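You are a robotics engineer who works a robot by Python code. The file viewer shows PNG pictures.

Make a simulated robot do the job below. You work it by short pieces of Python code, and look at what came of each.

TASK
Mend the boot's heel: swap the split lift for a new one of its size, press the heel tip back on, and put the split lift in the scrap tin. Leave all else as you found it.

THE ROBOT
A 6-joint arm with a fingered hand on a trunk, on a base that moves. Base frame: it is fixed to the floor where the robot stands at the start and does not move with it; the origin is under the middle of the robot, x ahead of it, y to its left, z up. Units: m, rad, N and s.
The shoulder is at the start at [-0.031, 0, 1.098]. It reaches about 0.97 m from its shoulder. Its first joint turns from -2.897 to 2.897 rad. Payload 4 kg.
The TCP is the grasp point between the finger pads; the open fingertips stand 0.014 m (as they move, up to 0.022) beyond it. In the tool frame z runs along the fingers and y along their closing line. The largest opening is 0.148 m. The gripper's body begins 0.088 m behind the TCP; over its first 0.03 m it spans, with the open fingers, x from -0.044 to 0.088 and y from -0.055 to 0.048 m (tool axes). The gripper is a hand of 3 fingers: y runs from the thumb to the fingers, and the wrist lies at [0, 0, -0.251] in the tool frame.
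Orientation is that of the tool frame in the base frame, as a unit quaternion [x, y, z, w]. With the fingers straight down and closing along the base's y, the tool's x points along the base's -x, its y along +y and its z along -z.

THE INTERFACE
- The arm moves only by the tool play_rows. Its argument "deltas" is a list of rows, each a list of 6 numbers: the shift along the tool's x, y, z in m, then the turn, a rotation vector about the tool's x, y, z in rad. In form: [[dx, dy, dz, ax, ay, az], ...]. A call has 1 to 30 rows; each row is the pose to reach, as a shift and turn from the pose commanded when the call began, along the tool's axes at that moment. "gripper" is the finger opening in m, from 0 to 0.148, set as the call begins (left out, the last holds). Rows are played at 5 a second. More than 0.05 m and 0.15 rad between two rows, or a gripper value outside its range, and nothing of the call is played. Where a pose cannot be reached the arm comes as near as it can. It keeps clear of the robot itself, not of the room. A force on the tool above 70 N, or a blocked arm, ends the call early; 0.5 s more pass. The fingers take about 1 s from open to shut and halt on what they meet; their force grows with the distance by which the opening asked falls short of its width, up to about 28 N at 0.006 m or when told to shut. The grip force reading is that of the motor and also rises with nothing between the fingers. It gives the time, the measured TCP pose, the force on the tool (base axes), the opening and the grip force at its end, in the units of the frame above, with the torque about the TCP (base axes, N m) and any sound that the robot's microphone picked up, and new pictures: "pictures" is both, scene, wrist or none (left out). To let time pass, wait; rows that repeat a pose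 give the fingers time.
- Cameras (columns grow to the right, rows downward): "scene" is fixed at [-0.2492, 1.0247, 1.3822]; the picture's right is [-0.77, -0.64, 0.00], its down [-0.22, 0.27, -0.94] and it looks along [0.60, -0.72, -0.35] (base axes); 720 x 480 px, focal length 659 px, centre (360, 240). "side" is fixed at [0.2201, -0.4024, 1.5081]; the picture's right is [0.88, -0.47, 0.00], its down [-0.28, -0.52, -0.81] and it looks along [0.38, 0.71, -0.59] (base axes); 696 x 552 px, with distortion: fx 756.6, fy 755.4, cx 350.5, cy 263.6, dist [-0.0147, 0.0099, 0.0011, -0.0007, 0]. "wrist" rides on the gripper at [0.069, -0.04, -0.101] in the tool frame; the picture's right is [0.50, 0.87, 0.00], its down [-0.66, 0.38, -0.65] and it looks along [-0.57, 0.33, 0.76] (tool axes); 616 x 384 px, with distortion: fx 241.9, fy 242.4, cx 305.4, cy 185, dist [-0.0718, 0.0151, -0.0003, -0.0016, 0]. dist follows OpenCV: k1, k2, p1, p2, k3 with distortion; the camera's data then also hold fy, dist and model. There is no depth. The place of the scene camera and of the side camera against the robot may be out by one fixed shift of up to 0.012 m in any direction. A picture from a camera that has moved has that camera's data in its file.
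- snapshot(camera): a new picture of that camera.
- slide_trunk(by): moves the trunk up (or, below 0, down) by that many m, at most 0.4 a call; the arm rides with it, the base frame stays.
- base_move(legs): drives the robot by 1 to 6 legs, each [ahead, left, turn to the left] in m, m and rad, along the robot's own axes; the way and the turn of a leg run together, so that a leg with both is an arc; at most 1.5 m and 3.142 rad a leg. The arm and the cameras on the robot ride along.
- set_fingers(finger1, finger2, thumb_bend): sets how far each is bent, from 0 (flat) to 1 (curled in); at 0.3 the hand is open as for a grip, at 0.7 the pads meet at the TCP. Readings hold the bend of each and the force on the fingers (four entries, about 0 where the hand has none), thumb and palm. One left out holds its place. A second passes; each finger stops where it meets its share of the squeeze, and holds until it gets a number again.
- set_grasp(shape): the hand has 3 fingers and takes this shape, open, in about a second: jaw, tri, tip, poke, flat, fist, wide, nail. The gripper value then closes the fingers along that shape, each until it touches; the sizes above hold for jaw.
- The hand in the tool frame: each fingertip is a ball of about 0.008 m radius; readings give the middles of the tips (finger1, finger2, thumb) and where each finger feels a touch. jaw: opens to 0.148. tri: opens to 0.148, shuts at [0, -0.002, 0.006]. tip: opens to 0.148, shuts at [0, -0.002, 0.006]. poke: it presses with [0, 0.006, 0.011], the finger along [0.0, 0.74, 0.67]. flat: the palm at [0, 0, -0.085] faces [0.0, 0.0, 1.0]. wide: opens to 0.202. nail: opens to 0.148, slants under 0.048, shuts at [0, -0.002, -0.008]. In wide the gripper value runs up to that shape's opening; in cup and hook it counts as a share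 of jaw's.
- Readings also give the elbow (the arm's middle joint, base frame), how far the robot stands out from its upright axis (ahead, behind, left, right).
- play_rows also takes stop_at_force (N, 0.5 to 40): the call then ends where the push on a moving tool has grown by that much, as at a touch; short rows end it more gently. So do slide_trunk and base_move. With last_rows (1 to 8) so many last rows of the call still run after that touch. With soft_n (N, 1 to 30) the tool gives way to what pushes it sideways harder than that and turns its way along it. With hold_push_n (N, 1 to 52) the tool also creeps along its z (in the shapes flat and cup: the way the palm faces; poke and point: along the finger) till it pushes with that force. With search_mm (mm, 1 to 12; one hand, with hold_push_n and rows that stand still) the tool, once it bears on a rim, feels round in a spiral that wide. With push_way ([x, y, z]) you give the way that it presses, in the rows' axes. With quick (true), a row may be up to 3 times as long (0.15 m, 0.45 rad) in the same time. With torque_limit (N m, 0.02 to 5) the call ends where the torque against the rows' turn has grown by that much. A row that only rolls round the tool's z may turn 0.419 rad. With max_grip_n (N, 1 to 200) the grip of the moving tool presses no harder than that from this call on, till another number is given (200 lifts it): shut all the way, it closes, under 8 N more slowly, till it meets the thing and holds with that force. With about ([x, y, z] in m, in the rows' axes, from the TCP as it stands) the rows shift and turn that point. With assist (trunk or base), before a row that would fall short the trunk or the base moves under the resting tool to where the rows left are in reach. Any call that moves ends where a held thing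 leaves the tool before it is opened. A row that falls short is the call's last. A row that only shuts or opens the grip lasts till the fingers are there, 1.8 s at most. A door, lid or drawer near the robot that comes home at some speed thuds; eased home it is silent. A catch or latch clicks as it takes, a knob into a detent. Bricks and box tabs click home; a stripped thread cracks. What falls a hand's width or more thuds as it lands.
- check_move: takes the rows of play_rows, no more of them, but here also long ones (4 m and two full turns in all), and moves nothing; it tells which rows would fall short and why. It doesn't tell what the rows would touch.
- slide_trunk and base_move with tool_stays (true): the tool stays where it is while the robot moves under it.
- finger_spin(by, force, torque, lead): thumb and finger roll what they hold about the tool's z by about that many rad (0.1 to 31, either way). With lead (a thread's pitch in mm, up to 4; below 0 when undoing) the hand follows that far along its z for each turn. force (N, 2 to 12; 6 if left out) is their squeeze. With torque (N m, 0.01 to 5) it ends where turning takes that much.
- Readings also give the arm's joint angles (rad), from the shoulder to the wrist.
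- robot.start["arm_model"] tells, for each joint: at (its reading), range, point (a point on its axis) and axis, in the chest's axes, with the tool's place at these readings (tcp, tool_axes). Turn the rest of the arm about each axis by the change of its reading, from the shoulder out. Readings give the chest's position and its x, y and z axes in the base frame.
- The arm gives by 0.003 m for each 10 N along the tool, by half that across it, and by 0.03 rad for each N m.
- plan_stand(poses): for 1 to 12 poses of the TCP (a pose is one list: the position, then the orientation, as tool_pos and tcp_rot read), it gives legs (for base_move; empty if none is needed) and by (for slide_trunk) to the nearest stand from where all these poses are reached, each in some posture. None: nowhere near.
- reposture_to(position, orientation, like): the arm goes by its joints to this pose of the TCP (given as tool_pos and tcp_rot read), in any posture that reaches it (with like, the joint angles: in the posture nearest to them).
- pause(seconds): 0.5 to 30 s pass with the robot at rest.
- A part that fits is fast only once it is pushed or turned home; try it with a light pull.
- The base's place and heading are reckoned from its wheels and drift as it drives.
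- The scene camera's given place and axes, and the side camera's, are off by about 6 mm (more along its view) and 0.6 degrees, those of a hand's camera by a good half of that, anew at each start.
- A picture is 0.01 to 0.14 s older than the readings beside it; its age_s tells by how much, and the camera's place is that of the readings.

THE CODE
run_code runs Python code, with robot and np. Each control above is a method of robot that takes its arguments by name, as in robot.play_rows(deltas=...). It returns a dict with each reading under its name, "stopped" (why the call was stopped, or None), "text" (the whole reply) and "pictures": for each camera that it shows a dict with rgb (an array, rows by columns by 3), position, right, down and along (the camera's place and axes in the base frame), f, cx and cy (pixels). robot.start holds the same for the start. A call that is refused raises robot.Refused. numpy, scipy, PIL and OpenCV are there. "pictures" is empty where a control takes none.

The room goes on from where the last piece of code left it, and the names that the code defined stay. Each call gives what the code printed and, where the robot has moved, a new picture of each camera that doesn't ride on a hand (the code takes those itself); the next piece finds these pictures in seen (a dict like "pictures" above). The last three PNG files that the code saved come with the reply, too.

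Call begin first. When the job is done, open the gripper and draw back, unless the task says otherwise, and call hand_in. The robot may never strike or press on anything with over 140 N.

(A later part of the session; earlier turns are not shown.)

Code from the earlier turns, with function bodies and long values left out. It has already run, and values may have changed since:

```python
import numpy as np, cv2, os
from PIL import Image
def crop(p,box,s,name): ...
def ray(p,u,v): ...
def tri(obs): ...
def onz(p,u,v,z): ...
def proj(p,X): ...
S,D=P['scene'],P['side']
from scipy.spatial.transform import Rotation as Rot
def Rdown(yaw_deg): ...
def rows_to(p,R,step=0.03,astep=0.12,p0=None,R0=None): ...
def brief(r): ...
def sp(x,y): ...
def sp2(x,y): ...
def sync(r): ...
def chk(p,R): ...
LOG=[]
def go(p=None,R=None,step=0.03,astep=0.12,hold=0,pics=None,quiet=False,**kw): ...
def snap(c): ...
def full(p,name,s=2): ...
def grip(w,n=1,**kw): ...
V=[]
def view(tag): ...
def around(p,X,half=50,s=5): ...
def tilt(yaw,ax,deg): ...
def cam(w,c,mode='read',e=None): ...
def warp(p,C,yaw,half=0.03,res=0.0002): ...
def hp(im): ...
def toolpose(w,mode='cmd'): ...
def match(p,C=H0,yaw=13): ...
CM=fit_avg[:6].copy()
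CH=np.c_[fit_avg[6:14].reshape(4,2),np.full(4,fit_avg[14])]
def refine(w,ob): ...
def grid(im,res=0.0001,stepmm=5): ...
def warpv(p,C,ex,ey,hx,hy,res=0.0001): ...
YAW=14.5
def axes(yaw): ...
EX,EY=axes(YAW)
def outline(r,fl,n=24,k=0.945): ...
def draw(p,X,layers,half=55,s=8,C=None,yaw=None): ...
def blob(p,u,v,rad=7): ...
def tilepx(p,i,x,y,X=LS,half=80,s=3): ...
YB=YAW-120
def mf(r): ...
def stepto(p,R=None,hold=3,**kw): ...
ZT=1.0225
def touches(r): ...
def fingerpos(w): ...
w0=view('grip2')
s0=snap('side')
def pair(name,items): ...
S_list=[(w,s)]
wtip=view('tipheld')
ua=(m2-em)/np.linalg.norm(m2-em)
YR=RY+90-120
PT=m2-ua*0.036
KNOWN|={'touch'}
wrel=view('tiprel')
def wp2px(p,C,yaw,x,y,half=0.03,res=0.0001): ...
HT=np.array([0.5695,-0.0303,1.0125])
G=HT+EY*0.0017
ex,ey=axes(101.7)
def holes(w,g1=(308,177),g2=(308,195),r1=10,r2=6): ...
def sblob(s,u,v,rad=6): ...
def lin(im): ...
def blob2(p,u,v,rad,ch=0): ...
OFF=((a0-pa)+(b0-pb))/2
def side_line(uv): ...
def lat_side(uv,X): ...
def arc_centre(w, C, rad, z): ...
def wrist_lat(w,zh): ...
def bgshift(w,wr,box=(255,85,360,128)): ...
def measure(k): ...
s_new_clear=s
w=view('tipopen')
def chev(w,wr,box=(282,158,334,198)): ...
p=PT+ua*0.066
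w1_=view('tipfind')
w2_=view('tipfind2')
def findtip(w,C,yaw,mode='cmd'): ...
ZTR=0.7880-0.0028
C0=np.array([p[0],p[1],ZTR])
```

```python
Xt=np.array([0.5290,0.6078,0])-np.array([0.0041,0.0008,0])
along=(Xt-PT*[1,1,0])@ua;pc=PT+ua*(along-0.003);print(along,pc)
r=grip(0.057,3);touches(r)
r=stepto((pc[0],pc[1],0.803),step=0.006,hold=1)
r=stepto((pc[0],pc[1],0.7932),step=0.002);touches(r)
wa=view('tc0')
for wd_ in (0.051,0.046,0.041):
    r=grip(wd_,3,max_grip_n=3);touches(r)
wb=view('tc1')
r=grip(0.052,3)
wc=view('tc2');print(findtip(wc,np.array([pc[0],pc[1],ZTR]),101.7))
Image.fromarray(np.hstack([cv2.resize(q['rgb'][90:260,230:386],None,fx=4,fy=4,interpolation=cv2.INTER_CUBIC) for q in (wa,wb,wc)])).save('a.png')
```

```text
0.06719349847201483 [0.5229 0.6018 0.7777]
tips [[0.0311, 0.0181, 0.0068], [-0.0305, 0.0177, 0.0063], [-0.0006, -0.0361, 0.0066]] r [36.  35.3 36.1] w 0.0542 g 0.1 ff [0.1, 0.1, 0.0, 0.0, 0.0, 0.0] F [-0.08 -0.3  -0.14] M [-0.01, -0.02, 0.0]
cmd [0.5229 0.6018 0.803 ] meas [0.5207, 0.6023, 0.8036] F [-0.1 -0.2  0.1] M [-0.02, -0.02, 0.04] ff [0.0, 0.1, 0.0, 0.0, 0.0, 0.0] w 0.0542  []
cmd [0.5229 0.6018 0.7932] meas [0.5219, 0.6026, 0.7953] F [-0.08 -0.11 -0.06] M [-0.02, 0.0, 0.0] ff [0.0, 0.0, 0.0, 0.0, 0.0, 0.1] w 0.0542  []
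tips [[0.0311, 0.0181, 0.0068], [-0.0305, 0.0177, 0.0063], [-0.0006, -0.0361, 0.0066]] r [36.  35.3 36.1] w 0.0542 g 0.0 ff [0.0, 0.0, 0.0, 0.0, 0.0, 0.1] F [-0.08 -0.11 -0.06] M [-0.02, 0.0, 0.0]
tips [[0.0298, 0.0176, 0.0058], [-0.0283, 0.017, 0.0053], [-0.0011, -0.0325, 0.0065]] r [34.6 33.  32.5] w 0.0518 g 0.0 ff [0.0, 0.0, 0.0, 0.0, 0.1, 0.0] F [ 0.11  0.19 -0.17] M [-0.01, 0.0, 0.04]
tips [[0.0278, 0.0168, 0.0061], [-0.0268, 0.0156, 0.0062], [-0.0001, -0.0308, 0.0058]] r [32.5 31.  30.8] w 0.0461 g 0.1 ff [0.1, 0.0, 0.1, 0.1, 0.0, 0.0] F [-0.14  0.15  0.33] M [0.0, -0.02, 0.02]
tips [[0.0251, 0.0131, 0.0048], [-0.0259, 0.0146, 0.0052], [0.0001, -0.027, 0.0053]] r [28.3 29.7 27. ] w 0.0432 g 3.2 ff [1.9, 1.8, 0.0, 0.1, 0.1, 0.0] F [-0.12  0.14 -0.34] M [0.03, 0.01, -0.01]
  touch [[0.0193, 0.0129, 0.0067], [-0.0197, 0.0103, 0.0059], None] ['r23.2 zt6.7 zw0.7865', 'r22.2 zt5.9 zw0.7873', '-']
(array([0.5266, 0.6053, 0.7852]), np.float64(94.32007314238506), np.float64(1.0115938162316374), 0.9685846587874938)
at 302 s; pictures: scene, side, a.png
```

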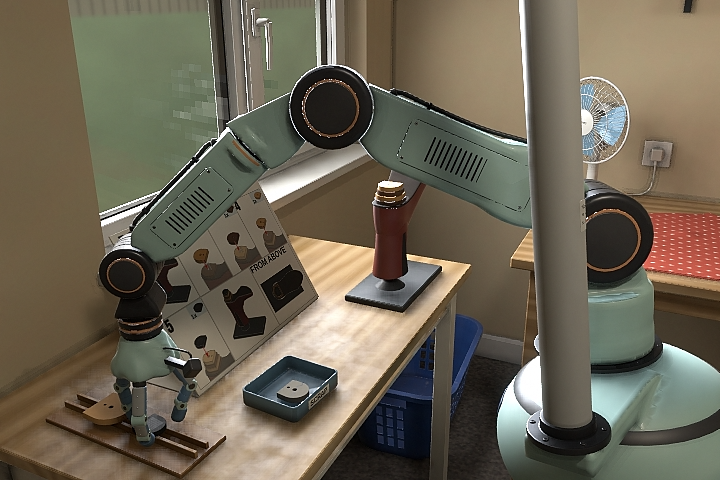

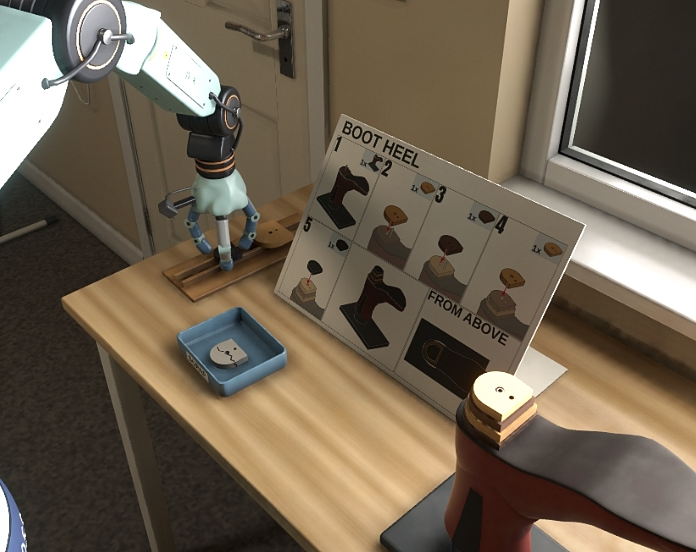

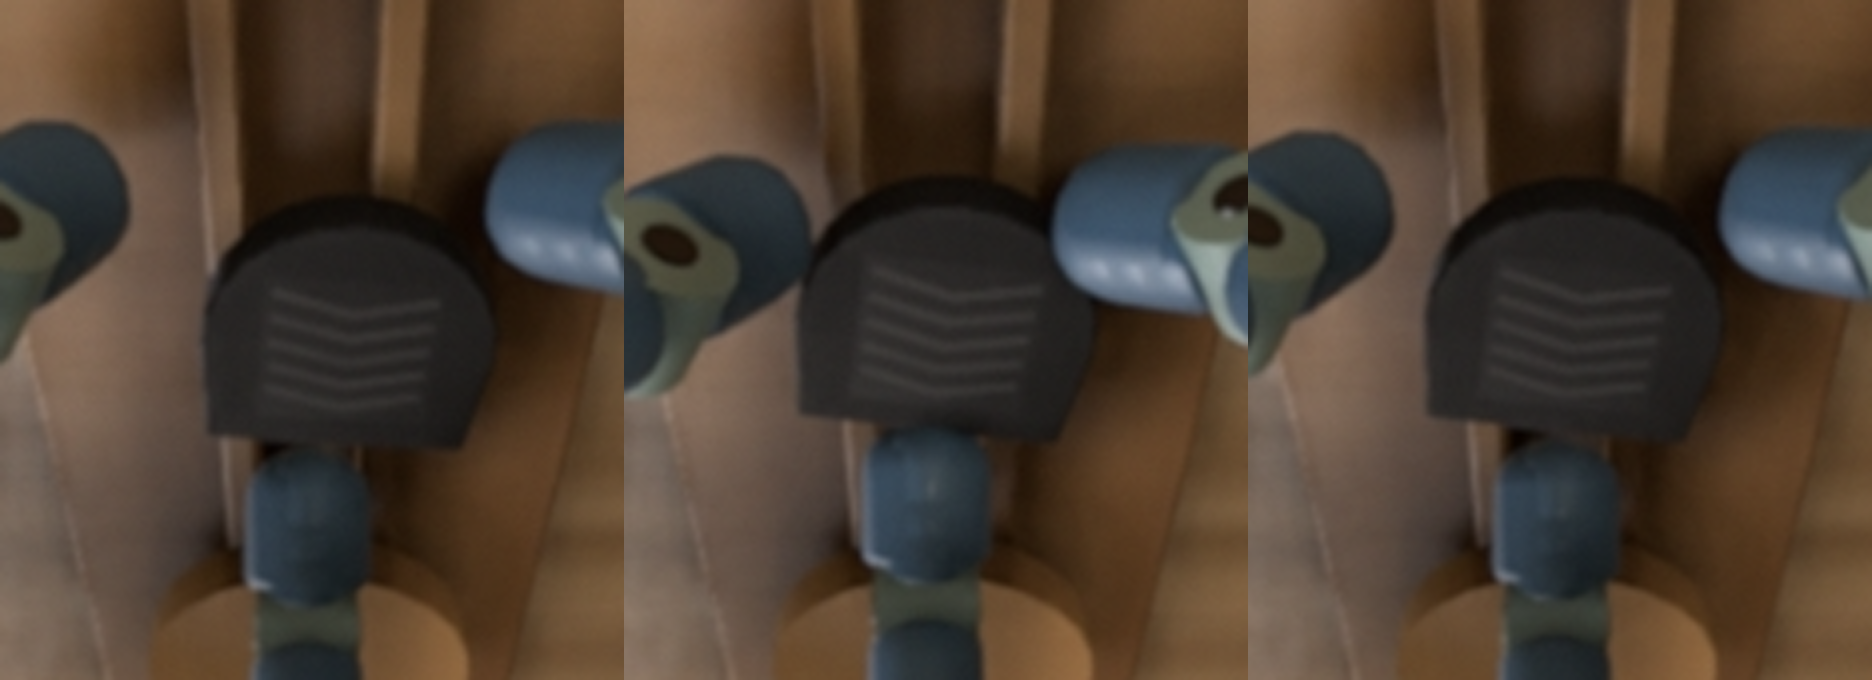

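```python
f0=findtip(wrel,np.array([PT[0],PT[1],ZTR]),101.7);print(f0,(f0[0]-PT)@ua,(f0[0]-PT)@ex)
f1=findtip(wc,np.array([pc[0],pc[1],ZTR]),101.7)
dyaw=f1[1]-f0[1];off=Rot.from_euler('z',dyaw,degrees=True).apply((f0[0]-PT)*[1,1,0])
pg=f1[0]-off;print(pg,dyaw)
r=stepto((pg[0],pg[1],0.7928),Rdown(YR+dyaw),step=0.002,astep=0.04)
r=grip(0.0,6,max_grip_n=3);touches(r)
wa=view('tc3')
pn=PT+ua*0.045
r=stepto((pg[0],pg[1],0.7942),hold=1)
r=stepto((pn[0],pn[1],0.7942),Rdown(YR),step=0.003,astep=0.02);touches(r)
r=stepto((pn[0],pn[1],0.7930),hold=1)
wb=view('tc4')
r=grip(0.052,3)
wc=view('tc5');f2=findtip(wc,np.array([pn[0],pn[1],ZTR]),101.7);print(f2,(f2[0]-pn)@ua,(f2[0]-pn)@ex)
Image.fromarray(np.hstack([cv2.resize(q['rgb'][90:260,230:386],None,fx=4,fy=4,interpolation=cv2.INTER_CUBIC) for q in (wa,wb,wc)])).save('a.png')
```

```text
(array([0.4636, 0.5896, 0.7852]), np.float64(100.99366033707493), np.float64(1.0133695551885746), 0.9684732465200251) 0.0036720894150057545 0.00025395072288968043
[0.523  0.6047 0.7852] -6.673587194689873
cmd [0.523  0.6047 0.7928] meas [0.522, 0.6043, 0.7943] F [ 0.39 -0.23  0.  ] M [0.0, -0.04, 0.02] ff [0.1, 0.0, 0.1, 0.0, 0.0, 0.0] w 0.051  []
tips [[0.0238, 0.0125, 0.0067], [-0.0242, 0.0125, 0.0056], [-0.0002, -0.027, 0.0062]] r [26.9 27.2 27. ] w 0.0387 g 3.6 ff [3.0, 2.5, 0.0, 0.0, 2.8, 0.0] F [-0.02  0.08  0.14] M [-0.01, 0.01, 0.0]
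  touch [[0.0167, 0.0108, 0.0058], [-0.0188, 0.0098, 0.0056], [-0.0017, -0.0204, 0.0067]] ['r19.9 zt5.8 zw0.7870', 'r21.2 zt5.6 zw0.7872', 'r20.5 zt6.7 zw0.7861']
cmd [0.523  0.6047 0.7942] meas [0.5225, 0.6044, 0.7954] F [ 0.3 -0.8 -0.2] M [0.02, -0.02, -0.02] ff [3.1, 2.5, 0.0, 0.0, 2.7, 0.0] w 0.0387  []
cmd [0.5041 0.5979 0.7942] meas [0.5031, 0.599, 0.7948] F [-0.3  -0.01  0.27] M [0.01, 0.02, 0.04] ff [2.8, 3.0, 0.0, 0.0, 2.5, 0.1] w 0.0392  []
tips [[0.0238, 0.0125, 0.0067], [-0.0239, 0.0146, 0.0062], [-0.0002, -0.027, 0.0062]] r [26.9 28.  27. ] w 0.0392 g 2.8 ff [2.8, 3.0, 0.0, 0.0, 2.5, 0.1] F [-0.3  -0.01  0.27] M [0.01, 0.02, 0.04]
  touch [[0.0187, 0.0107, 0.0068], [-0.018, 0.0112, 0.0053], [-0.002, -0.0212, 0.006]] ['r21.5 zt6.8 zw0.7874', 'r21.2 zt5.3 zw0.7889', 'r21.3 zt6.0 zw0.7882']
cmd [0.5041 0.5979 0.793 ] meas [0.5024, 0.5984, 0.794] F [-0.2 -0.5 -0.6] M [-0.04, 0.0, -0.01] ff [2.7, 3.0, 0.0, 0.1, 2.5, 0.1] w 0.0392  []
(array([0.5072, 0.5988, 0.7852]), np.float64(101.24615573085636), np.float64(1.009191225606545), 0.9746926002358157) 0.0032218720165394375 0.0003206371322138956
at 310 s; pictures: scene, side, a.png
```

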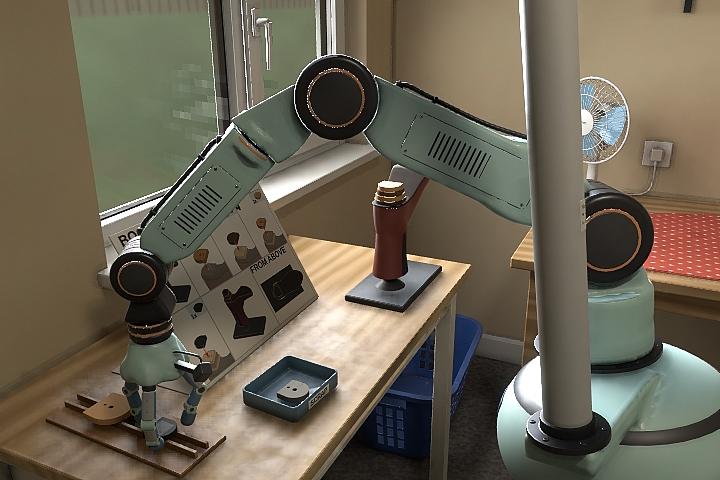

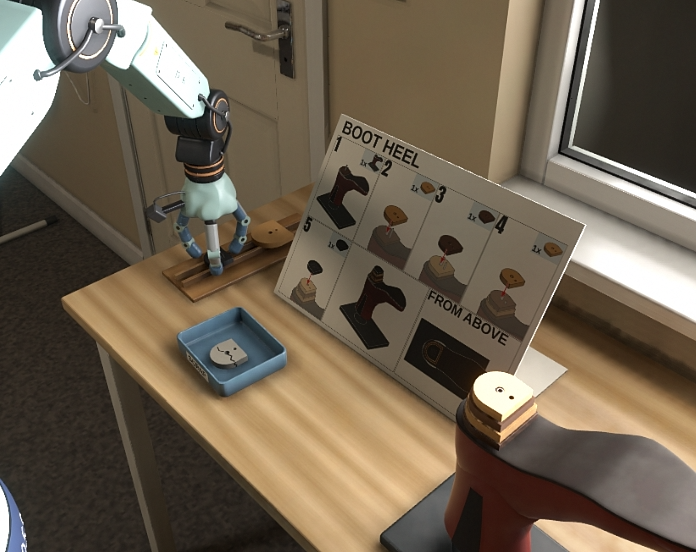

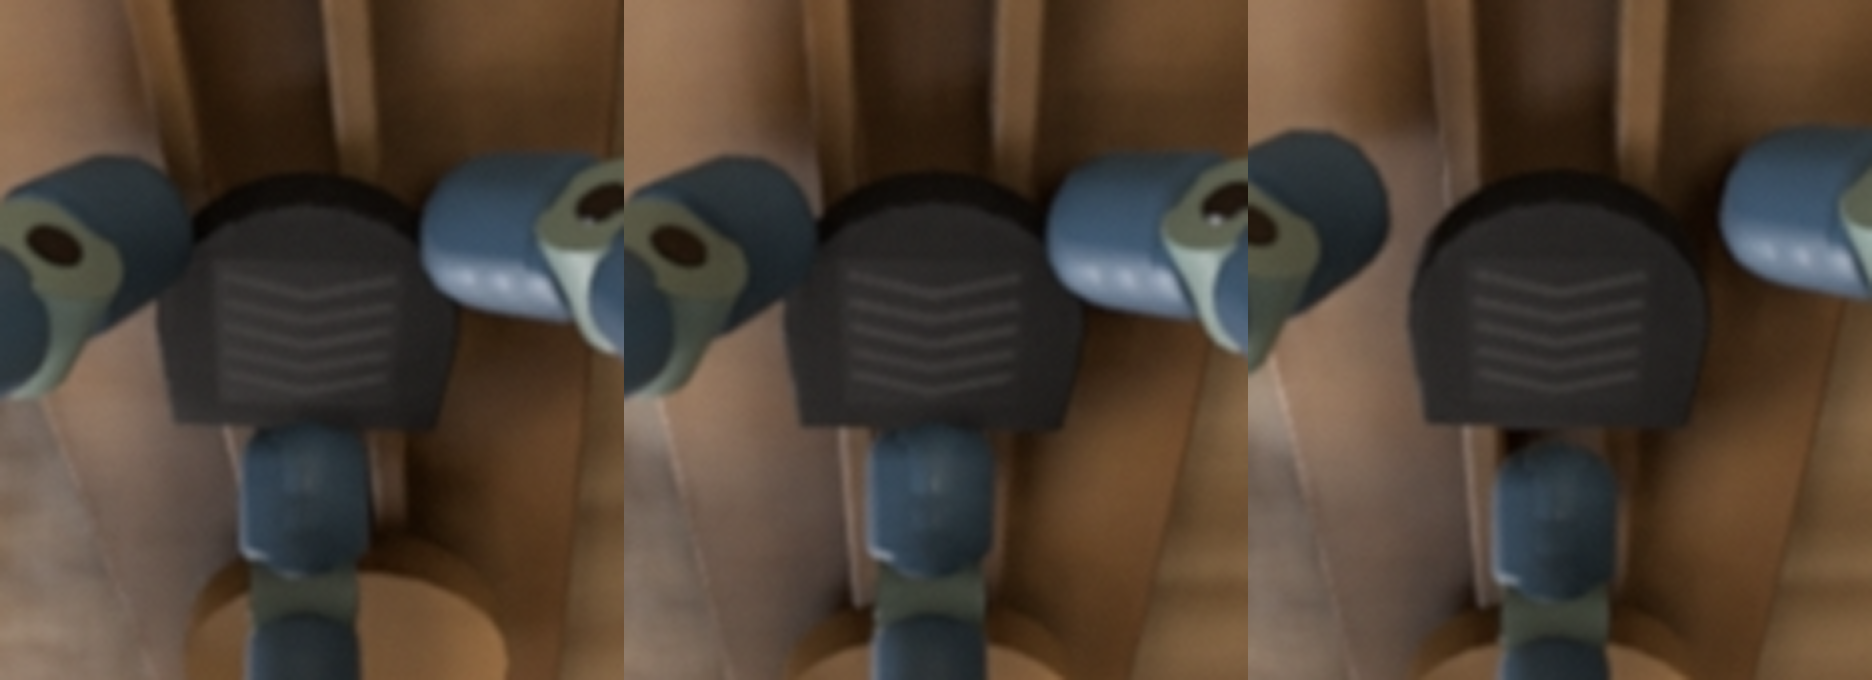

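```python
r=stepto((pn[0],pn[1],0.7890),step=0.002);touches(r)
r=grip(0.0,6,max_grip_n=4);touches(r)
r=grip(0.0,4,max_grip_n=14);touches(r)
wa=view('tg')
r=stepto((pn[0],pn[1],0.805),step=0.003,hold=1)
r=stepto((pn[0],pn[1],0.87),step=0.012);touches(r)
wb=view('tg2');print(chev(wa,w0),chev(wb,w0),chev(wtip,w0),sep='\n')
Image.fromarray(np.hstack([cv2.resize(q['rgb'][90:260,230:386],None,fx=4,fy=4,interpolation=cv2.INTER_CUBIC) for q in (wa,wb,wtip)])).save('a.png')
```

```text
cmd [0.5041 0.5979 0.789 ] meas [0.5028, 0.5981, 0.7899] F [ 0.24 -0.17  0.25] M [0.0, 0.0, 0.03] ff [0.0, 0.0, 0.1, 0.0, 0.0, 0.1] w 0.0526  []
tips [[0.0303, 0.0172, 0.0065], [-0.0299, 0.0173, 0.0064], [-0.0007, -0.0336, 0.0061]] r [34.8 34.5 33.6] w 0.0526 g 0.0 ff [0.0, 0.0, 0.1, 0.0, 0.0, 0.1] F [ 0.24 -0.17  0.25] M [0.0, 0.0, 0.03]
tips [[0.0222, 0.0129, 0.0057], [-0.0238, 0.0144, 0.0054], [0.0002, -0.0266, 0.0055]] r [25.7 27.8 26.6] w 0.0401 g 4.1 ff [3.8, 3.6, 0.0, 0.0, 3.1, 0.0] F [0.   0.05 0.04] M [0.02, 0.0, 0.03]
  touch [[0.0164, 0.0094, 0.0063], [-0.0184, 0.0112, 0.0055], [-0.0015, -0.0201, 0.0051]] ['r18.9 zt6.3 zw0.7827', 'r21.5 zt5.5 zw0.7835', 'r20.2 zt5.1 zw0.7839']
tips [[0.0224, 0.0116, 0.0053], [-0.0232, 0.0146, 0.0048], [0.0001, -0.0257, 0.0043]] r [25.2 27.4 25.7] w 0.0389 g 13.7 ff [12.1, 12.1, 0.1, 0.0, 11.5, 0.1] F [ 0.02  0.06 -0.14] M [-0.01, 0.0, 0.0]
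  touch [[0.0163, 0.0099, 0.0062], [-0.02, 0.0112, 0.0049], [-0.0012, -0.0212, 0.0047]] ['r19.1 zt6.2 zw0.7828', 'r22.9 zt4.9 zw0.7841', 'r21.2 zt4.7 zw0.7843']
cmd [0.5041 0.5979 0.805 ] meas [0.502, 0.5989, 0.8057] F [ 0.1 -0.3 -0.2] M [0.04, 0.0, 0.01] ff [12.1, 12.1, 0.1, 0.0, 11.4, 0.0] w 0.0389  []
cmd [0.5041 0.5979 0.87  ] meas [0.5019, 0.5983, 0.8713] F [0.29 0.4  0.11] M [0.04, 0.02, -0.04] ff [9.6, 9.8, 0.1, 0.1, 8.0, 0.0] w 0.0389  []
tips [[0.0223, 0.0127, 0.0063], [-0.0245, 0.014, 0.0049], [0.0001, -0.0257, 0.0043]] r [25.7 28.2 25.7] w 0.0389 g 9.8 ff [9.6, 9.8, 0.1, 0.1, 8.0, 0.0] F [0.29 0.4  0.11] M [0.04, 0.02, -0.04]
  touch [[0.0168, 0.0098, 0.0058], [-0.0192, 0.011, 0.0056], [-0.0015, -0.0209, 0.0058]] ['r19.4 zt5.8 zw0.8642', 'r22.1 zt5.6 zw0.8644', 'r21.0 zt5.8 zw0.8642']
(array([-2.2421,  0.43  ]), array([ 1.0156,  0.007 , -0.0011,  1.0013], dtype=float32), 0.8982432103646895)
(array([-2.7624,  0.3448]), array([ 1.024 , -0.0024,  0.0099,  1.0022], dtype=float32), 0.8636124278652956)
(array([-0.2081,  0.1238]), array([ 0.9997, -0.011 ,  0.0072,  1.0093], dtype=float32), 0.9957998077149142)
at 318 s; pictures: scene, side, a.png
```

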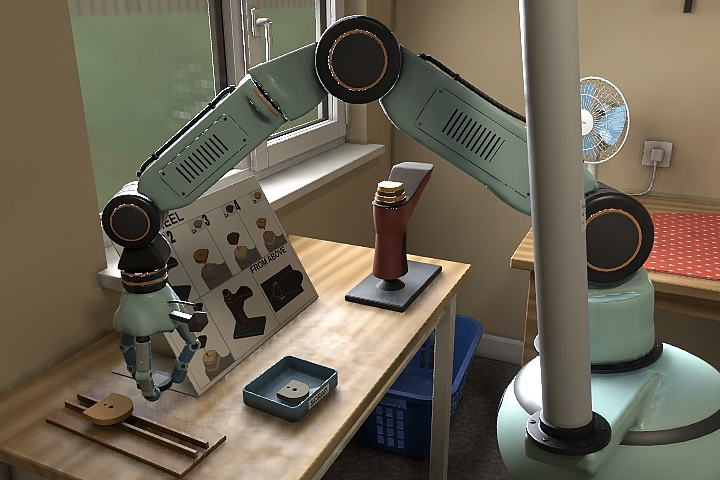

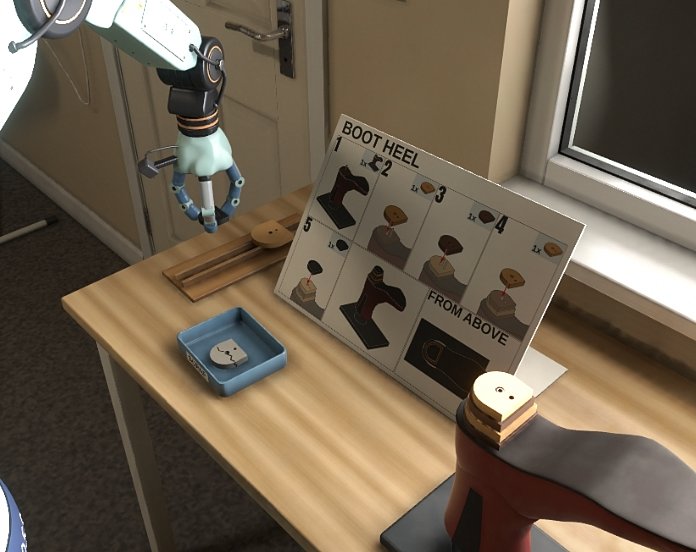

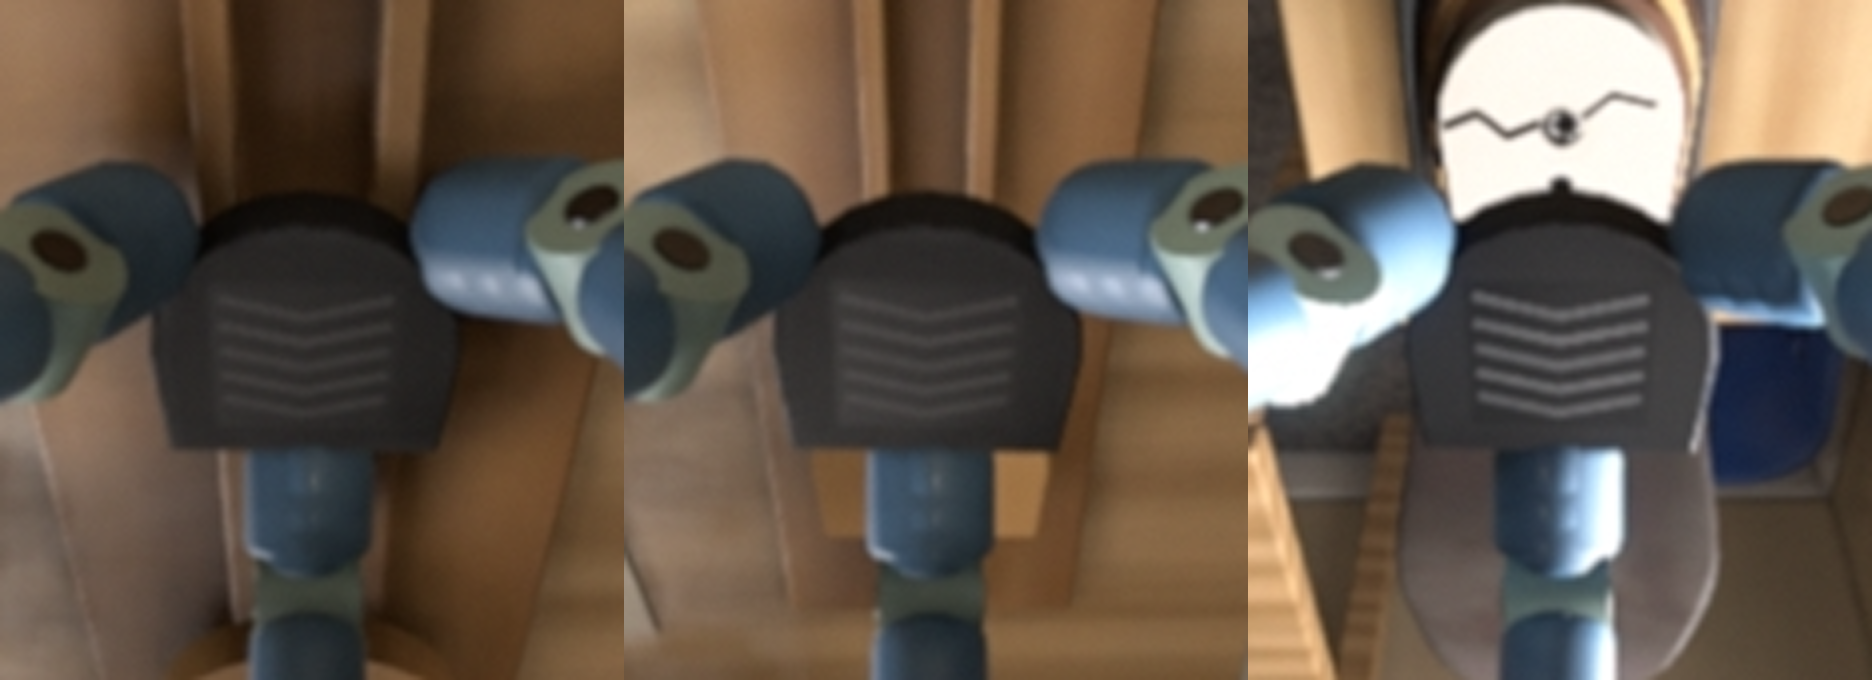

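```python
go((0.46,0.55,0.95),Rdown(-25),quiet=True,step=0.02)
go((0.46,0.22,1.10),Rdown(-75),quiet=True,step=0.025)
G0=np.array([0.5692,-0.0283,0])
G4=G0+EX*0.0010
go((G4[0],G4[1],1.10),Rdown(YB),quiet=True,step=0.02)
r=stepto((G4[0],G4[1],1.0847),step=0.008);touches(r)
w=view('t84');s=snap('side')
print(chev(w,wtip));print('bore',blob2(s,499.7,390,2),'was',blob2(s_new_clear,499.7,390,2),'small',blob2(s,511,397,4),blob2(s_new_clear,511,397,4))
Image.fromarray(np.hstack([cv2.resize(q['rgb'][60:230,230:386],None,fx=5,fy=5,interpolation=cv2.INTER_CUBIC) for q in (w,wtip)])).save('a.png')
crop(s,(440,290,580,450),6,'b.png')
```

```text
cmd [ 0.5702 -0.028   1.0847] meas [0.5691, -0.0297, 1.0843] F [ 0.03 -0.22 -0.33] M [0.03, -0.01, -0.01] ff [8.7, 9.8, 0.0, 0.0, 7.4, 0.0] w 0.0384  []
tips [[0.0223, 0.0127, 0.0063], [-0.0227, 0.0134, 0.0053], [0.0001, -0.0257, 0.0043]] r [25.7 26.4 25.7] w 0.0384 g 9.9 ff [8.7, 9.8, 0.0, 0.0, 7.4, 0.0] F [ 0.03 -0.22 -0.33] M [0.03, -0.01, -0.01]
  touch [[0.017, 0.0108, 0.0057], [-0.0191, 0.011, 0.0051], [-0.0005, -0.0207, 0.0048]] ['r20.1 zt5.7 zw1.0790', 'r22.0 zt5.1 zw1.0796', 'r20.7 zt4.8 zw1.0799']
(array([-1.5003,  0.2173]), array([ 1.0017, -0.003 , -0.0145,  1.0019], dtype=float32), 0.9932294472469322)
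bore [499.6694 390.1074] was [499.6685 390.1086] small [510.9843 397.0501] [510.9743 397.0481]
at 327 s; pictures: scene, side, a.png, b.png
```

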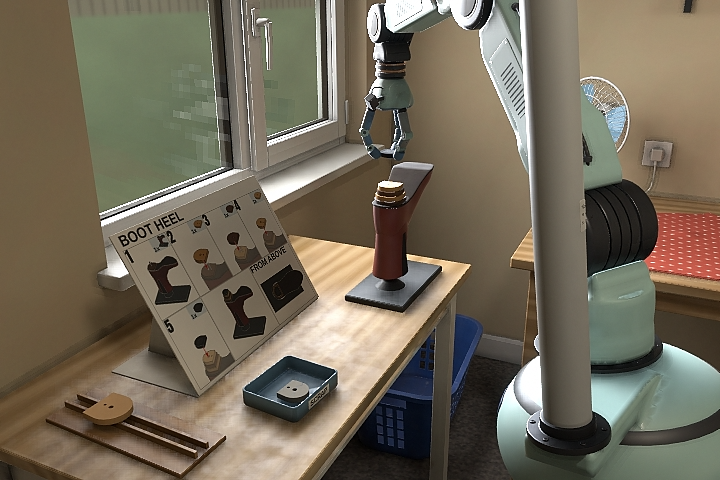

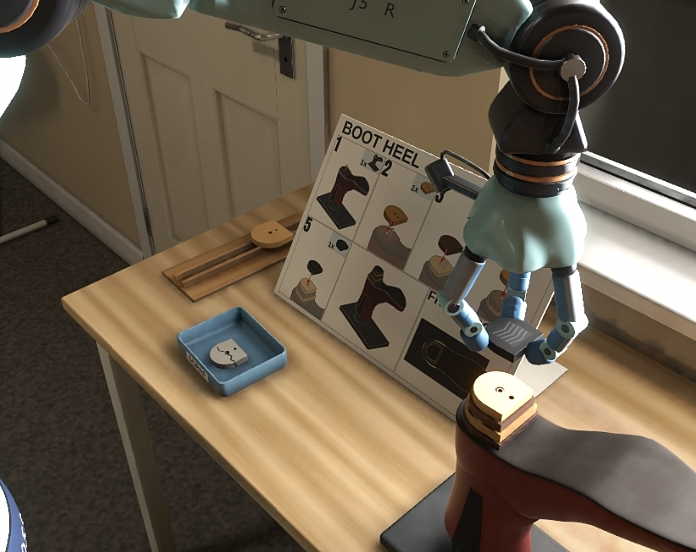

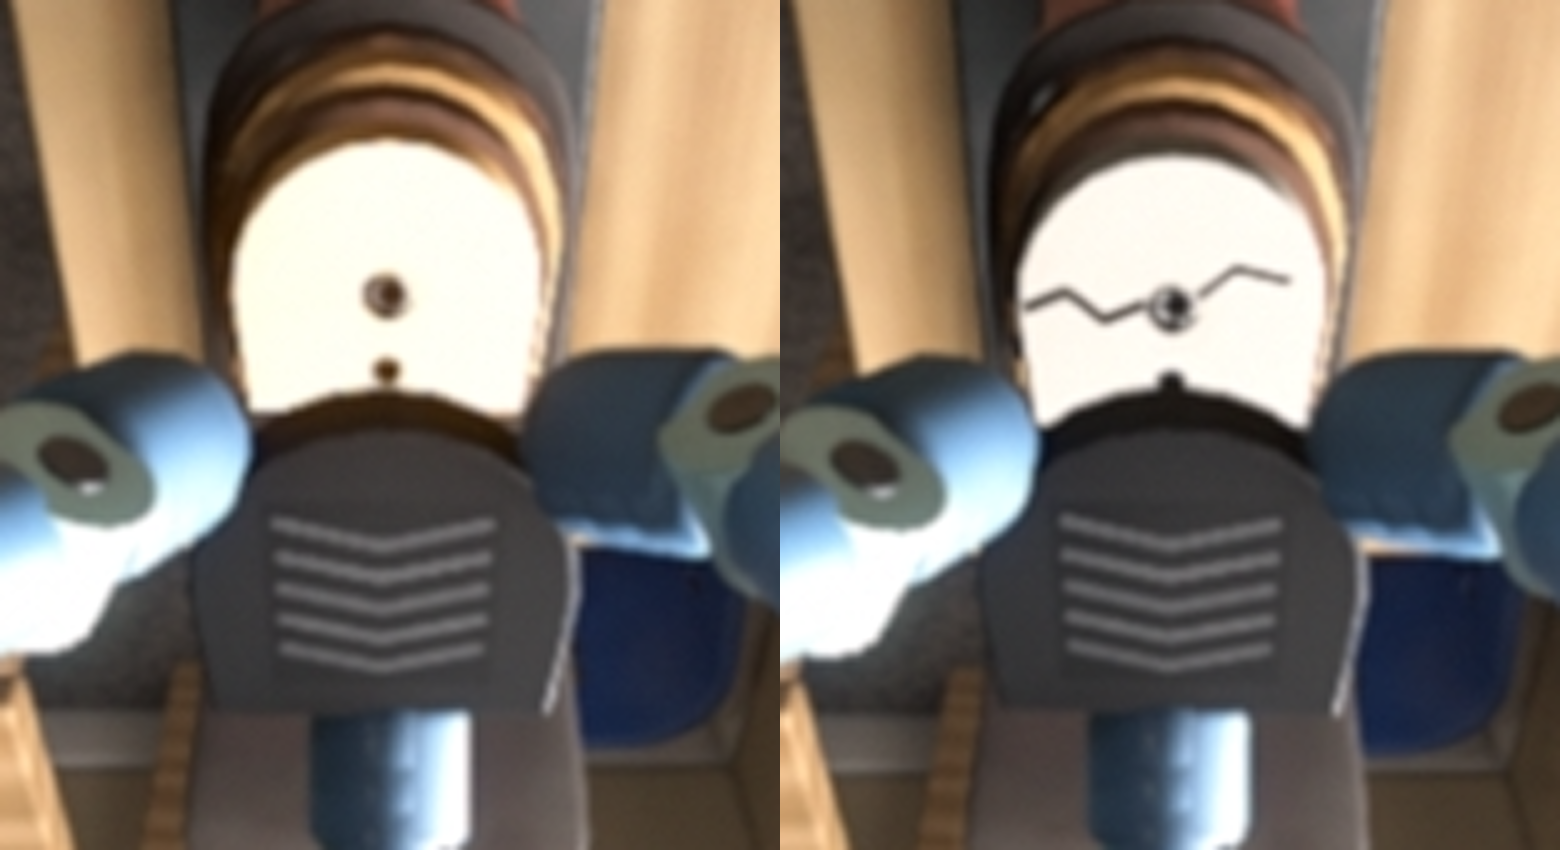

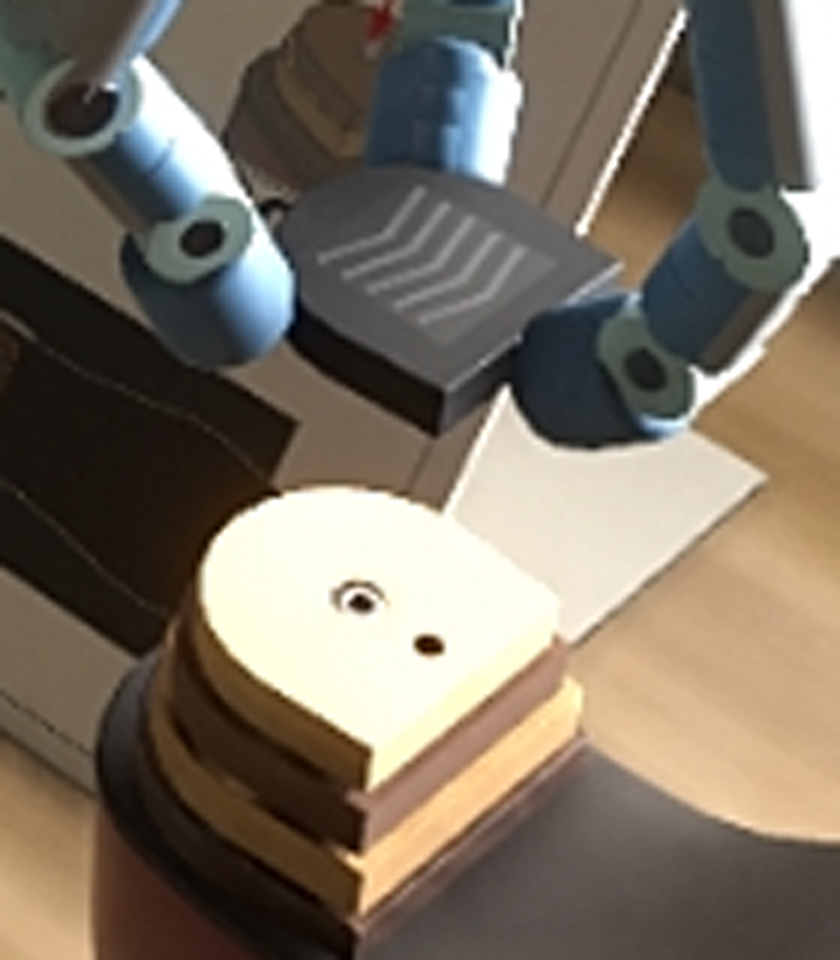

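```python
def prepg(q,a=0.6,b=3):
    g=np.log(q['rgb'].astype(np.float32).mean(2)+8);return cv2.GaussianBlur(g,(0,0),a)-cv2.GaussianBlur(g,(0,0),b)
def side_chev(s,dz):
    x0,y0,x1,y1=490,374,518,391
    Tm=prepg(s0,0.5,2)[y0:y1,x0:x1];g=prepg(s,0.5,2)
    gx,gy=int(round(x0+dz*135)),int(round(y0-dz*870))
    m=cv2.matchTemplate(g[gy-4:gy+4+y1-y0,gx-4:gx+4+x1-x0],Tm,cv2.TM_CCOEFF_NORMED);ml=cv2.minMaxLoc(m)[3]
    Wm=np.array([[1,0,gx-4+ml[0]],[0,1,gy-4+ml[1]]],np.float32)
    cc,Wm=cv2.findTransformECC(Tm,g,Wm,cv2.MOTION_AFFINE,(3,100,1e-6),None,1)
    c=np.array([(x1-x0-1)/2,(y1-y0-1)/2]);uv=Wm[:,:2]@c+Wm[:,2]
    X0=onz(D,*(c+[x0,y0]-OFF),ZT);l,n=lat_side(uv,X0)
    o,d=side_line(uv);t=((X0-o)[:2]@d[:2])/(d[:2]@d[:2])
    return round(l,2),round(((o+t*d)[2]-ZT)*1000,2),round(cc,2)
def sym_col(w,rows,half=48):
    g=np.log(w['rgb'].astype(np.float32).mean(2)+8);g=np.abs(cv2.Sobel(cv2.GaussianBlur(g,(0,0),0.8),cv2.CV_32F,0,1))
    ys=np.arange(*rows).astype(np.float32);xs=np.arange(5,half,0.5).astype(np.float32);best=[]
    cs=np.arange(302,313,0.05)
    for c in cs:
        A=cv2.remap(g,np.tile(c+xs,(len(ys),1)).astype(np.float32),np.tile(ys[:,None],(1,len(xs))),cv2.INTER_CUBIC);B=cv2.remap(g,np.tile(c-xs,(len(ys),1)).astype(np.float32),np.tile(ys[:,None],(1,len(xs))),cv2.INTER_CUBIC)
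        best.append(np.corrcoef(A.ravel(),B.ravel())[0,1])
    return cs[np.argmax(best)]
def bgaff(w,wr,box=(262,88,354,114)):
    x0,y0,x1,y1=box;Tm=prepg(wr,0.8,4)[y0:y1,x0:x1];Wm=np.array([[1,0,x0],[0,1,y0]],np.float32)
    cc,Wm=cv2.findTransformECC(Tm,prepg(w,0.8,4),Wm,cv2.MOTION_TRANSLATION,(3,100,1e-6),None,1)
    return Wm[:,2]-[x0,y0],round(cc,2)
print('D',side_chev(D,0))
for (wr,sr),dz in zip(S_list,[0.007,0.010,0.014,0.018,0.024]):
    print(dz,side_chev(sr,dz),chev(wr,w0)[0],sym_col(wr,(90,116),40))
print('w0',sym_col(w0,(100,124),40))
def measure_tip(k,dz):
    w=view('m');s=snap('side');wr,sr=S_list[k]
    ls=side_chev(s,dz);ch=chev(w,wr);bg=bgaff(w,wr)
    de=ch[0][0]*0.130/242*1000-bg[0][0]*0.160/242*1000
    print('side',ls,'chev',ch[0],'rot',np.degrees(ch[1][2]/0.76),'bg',bg,'dEX vs ref %.2f'%de,'sym',sym_col(w,(90,116),40))
    print('offset EX %.2f EY %.2f'%(de,(ls[0]-0.524*de)/-0.848));return w,s
G4=G4+EY*0.0008-EX*0.0002
r=stepto((G4[0],G4[1],1.0387),step=0.006)
w,s=measure_tip(2,0.014)
pair('a.png',[S_list[2],(w,s)])
```

```text
D (np.float64(-0.0), np.float64(-0.31), 0.98)
0.007 (np.float64(0.57), np.float64(8.72), 0.99) [-0.2668  0.3799] 307.05000000000115
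0.01 (np.float64(-0.1), np.float64(9.54), 0.98) [-0.7783 -0.1542] 307.7000000000013
0.014 (np.float64(0.07), np.float64(14.14), 0.98) [-0.5872 -0.1976] 307.6000000000013
0.018 (np.float64(-3.48), np.float64(20.04), 0.87) [-0.5706 -0.1749] 307.2500000000012
0.024 (np.float64(0.1), np.float64(23.62), 0.98) [-0.5644 -0.1727] 307.50000000000125
w0 308.2500000000014
cmd [ 0.5698 -0.0273  1.0387] meas [0.5676, -0.0263, 1.0394] F [-0.06 -0.03 -0.25] M [0.0, -0.01, 0.0] ff [8.7, 9.7, 0.0, 0.0, 7.4, 0.1] w 0.0384  []
side (np.float64(-1.24), np.float64(14.83), 0.98) chev [-1.0749  0.4963] rot -1.5796319 bg (array([-0.0072,  1.5218]), 0.97) dEX vs ref -0.57 sym 307.3000000000012
offset EX -0.57 EY 1.11
at 329 s; pictures: scene, side, a.png
```

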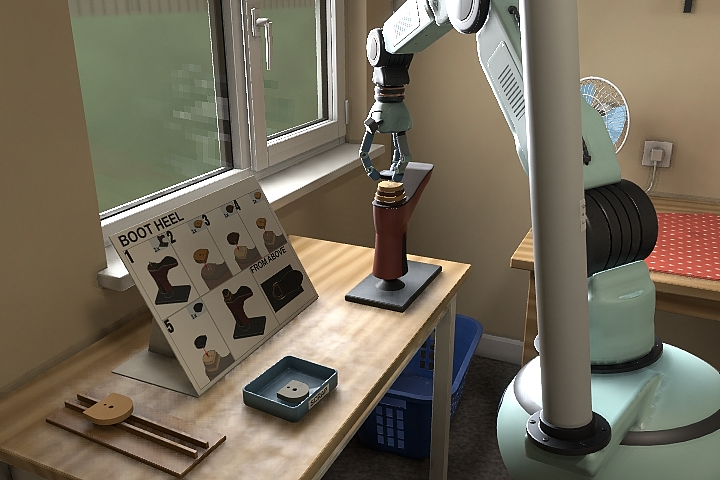

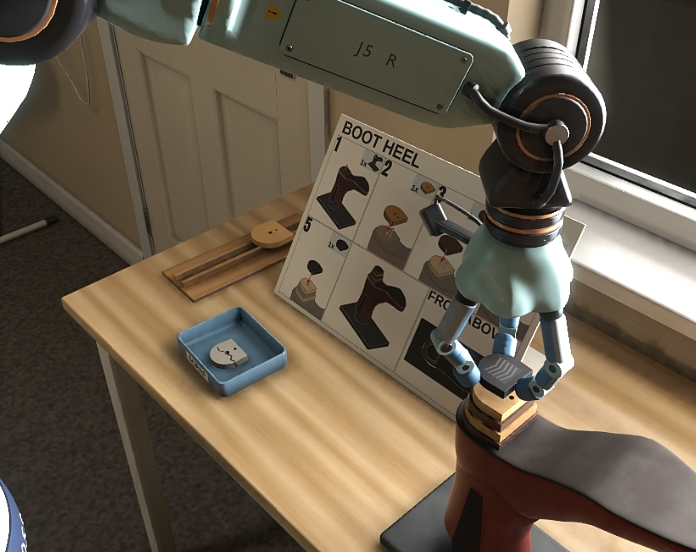

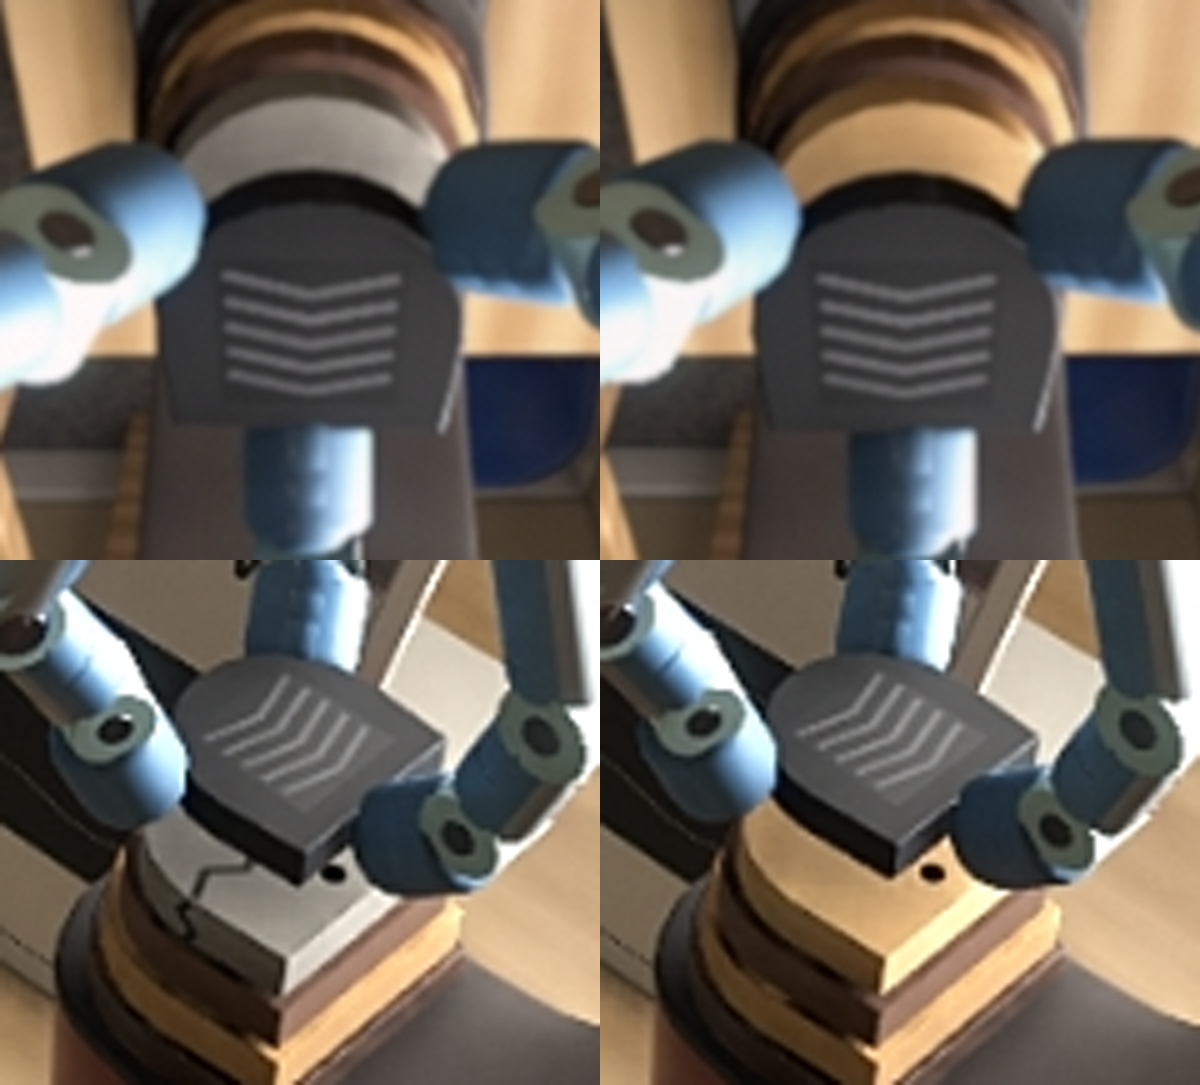

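```python
def measure_tip2(dz):
    w=view('m');s=snap('side')
    ls=side_chev(s,dz);des=[]
    for k in (1,2):
        wr,sr=S_list[k];ch=chev(w,wr)
        try: bg=bgaff(w,wr)
        except Exception: continue
        des.append((ch[0][0]*0.130/242*1000-bg[0][0]*0.160/242*1000,bg[1]))
    de=np.mean([d for d,c in des if c>0.85]);dy=(ls[0]-0.524*de)/-0.848
    print('side',ls,'des',des,'offset EX %.2f EY %.2f'%(de,dy));return w,s,de,dy
G4=G4+EX*0.0005-EY*0.0009
r=stepto((G4[0],G4[1],1.0362),step=0.003)
w,s,de,dy=measure_tip2(0.0115)
for i in range(4):
    if np.hypot(de,dy)<0.35: break
    G4=G4-(EX*de+EY*dy)*0.001*0.7
    r=stepto((G4[0],G4[1],1.0362))
    w,s,de,dy=measure_tip2(0.0115)
pair('a.png',[S_list[1],(w,s)])
```

```text
cmd [ 0.5705 -0.0281  1.0362] meas [0.5689, -0.0286, 1.0373] F [ 0.33 -0.01 -0.04] M [-0.01, 0.0, -0.02] ff [8.7, 9.8, 0.0, 0.0, 7.5, 0.0] w 0.0384  []
side (np.float64(0.82), np.float64(11.58), 0.97) des [(np.float64(0.3269117432531), 0.97), (np.float64(0.409400098272099), 0.95)] offset EX 0.37 EY -0.74
cmd [ 0.5701 -0.0276  1.0362] meas [0.5689, -0.0286, 1.0374] F [0.1  0.02 0.03] M [0.01, 0.0, 0.01] ff [8.4, 9.8, 0.0, 0.1, 7.7, 0.0] w 0.0384  []
side (np.float64(0.87), np.float64(11.61), 0.97) des [(np.float64(0.2964648689828381), 0.97), (np.float64(0.41950715074608147), 0.96)] offset EX 0.36 EY -0.80
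cmd [ 0.5697 -0.0272  1.0362] meas [0.568, -0.0278, 1.0356] F [0.14 0.02 0.08] M [0.0, 0.01, 0.03] ff [8.0, 9.9, 0.0, 0.0, 8.1, 0.0] w 0.0383  []
side (np.float64(-0.22), np.float64(11.54), 0.97) des [(np.float64(-0.2092954921266757), 0.97), (np.float64(-0.16392393029979935), 0.96)] offset EX -0.19 EY 0.14
at 332 s; pictures: scene, side, a.png
```

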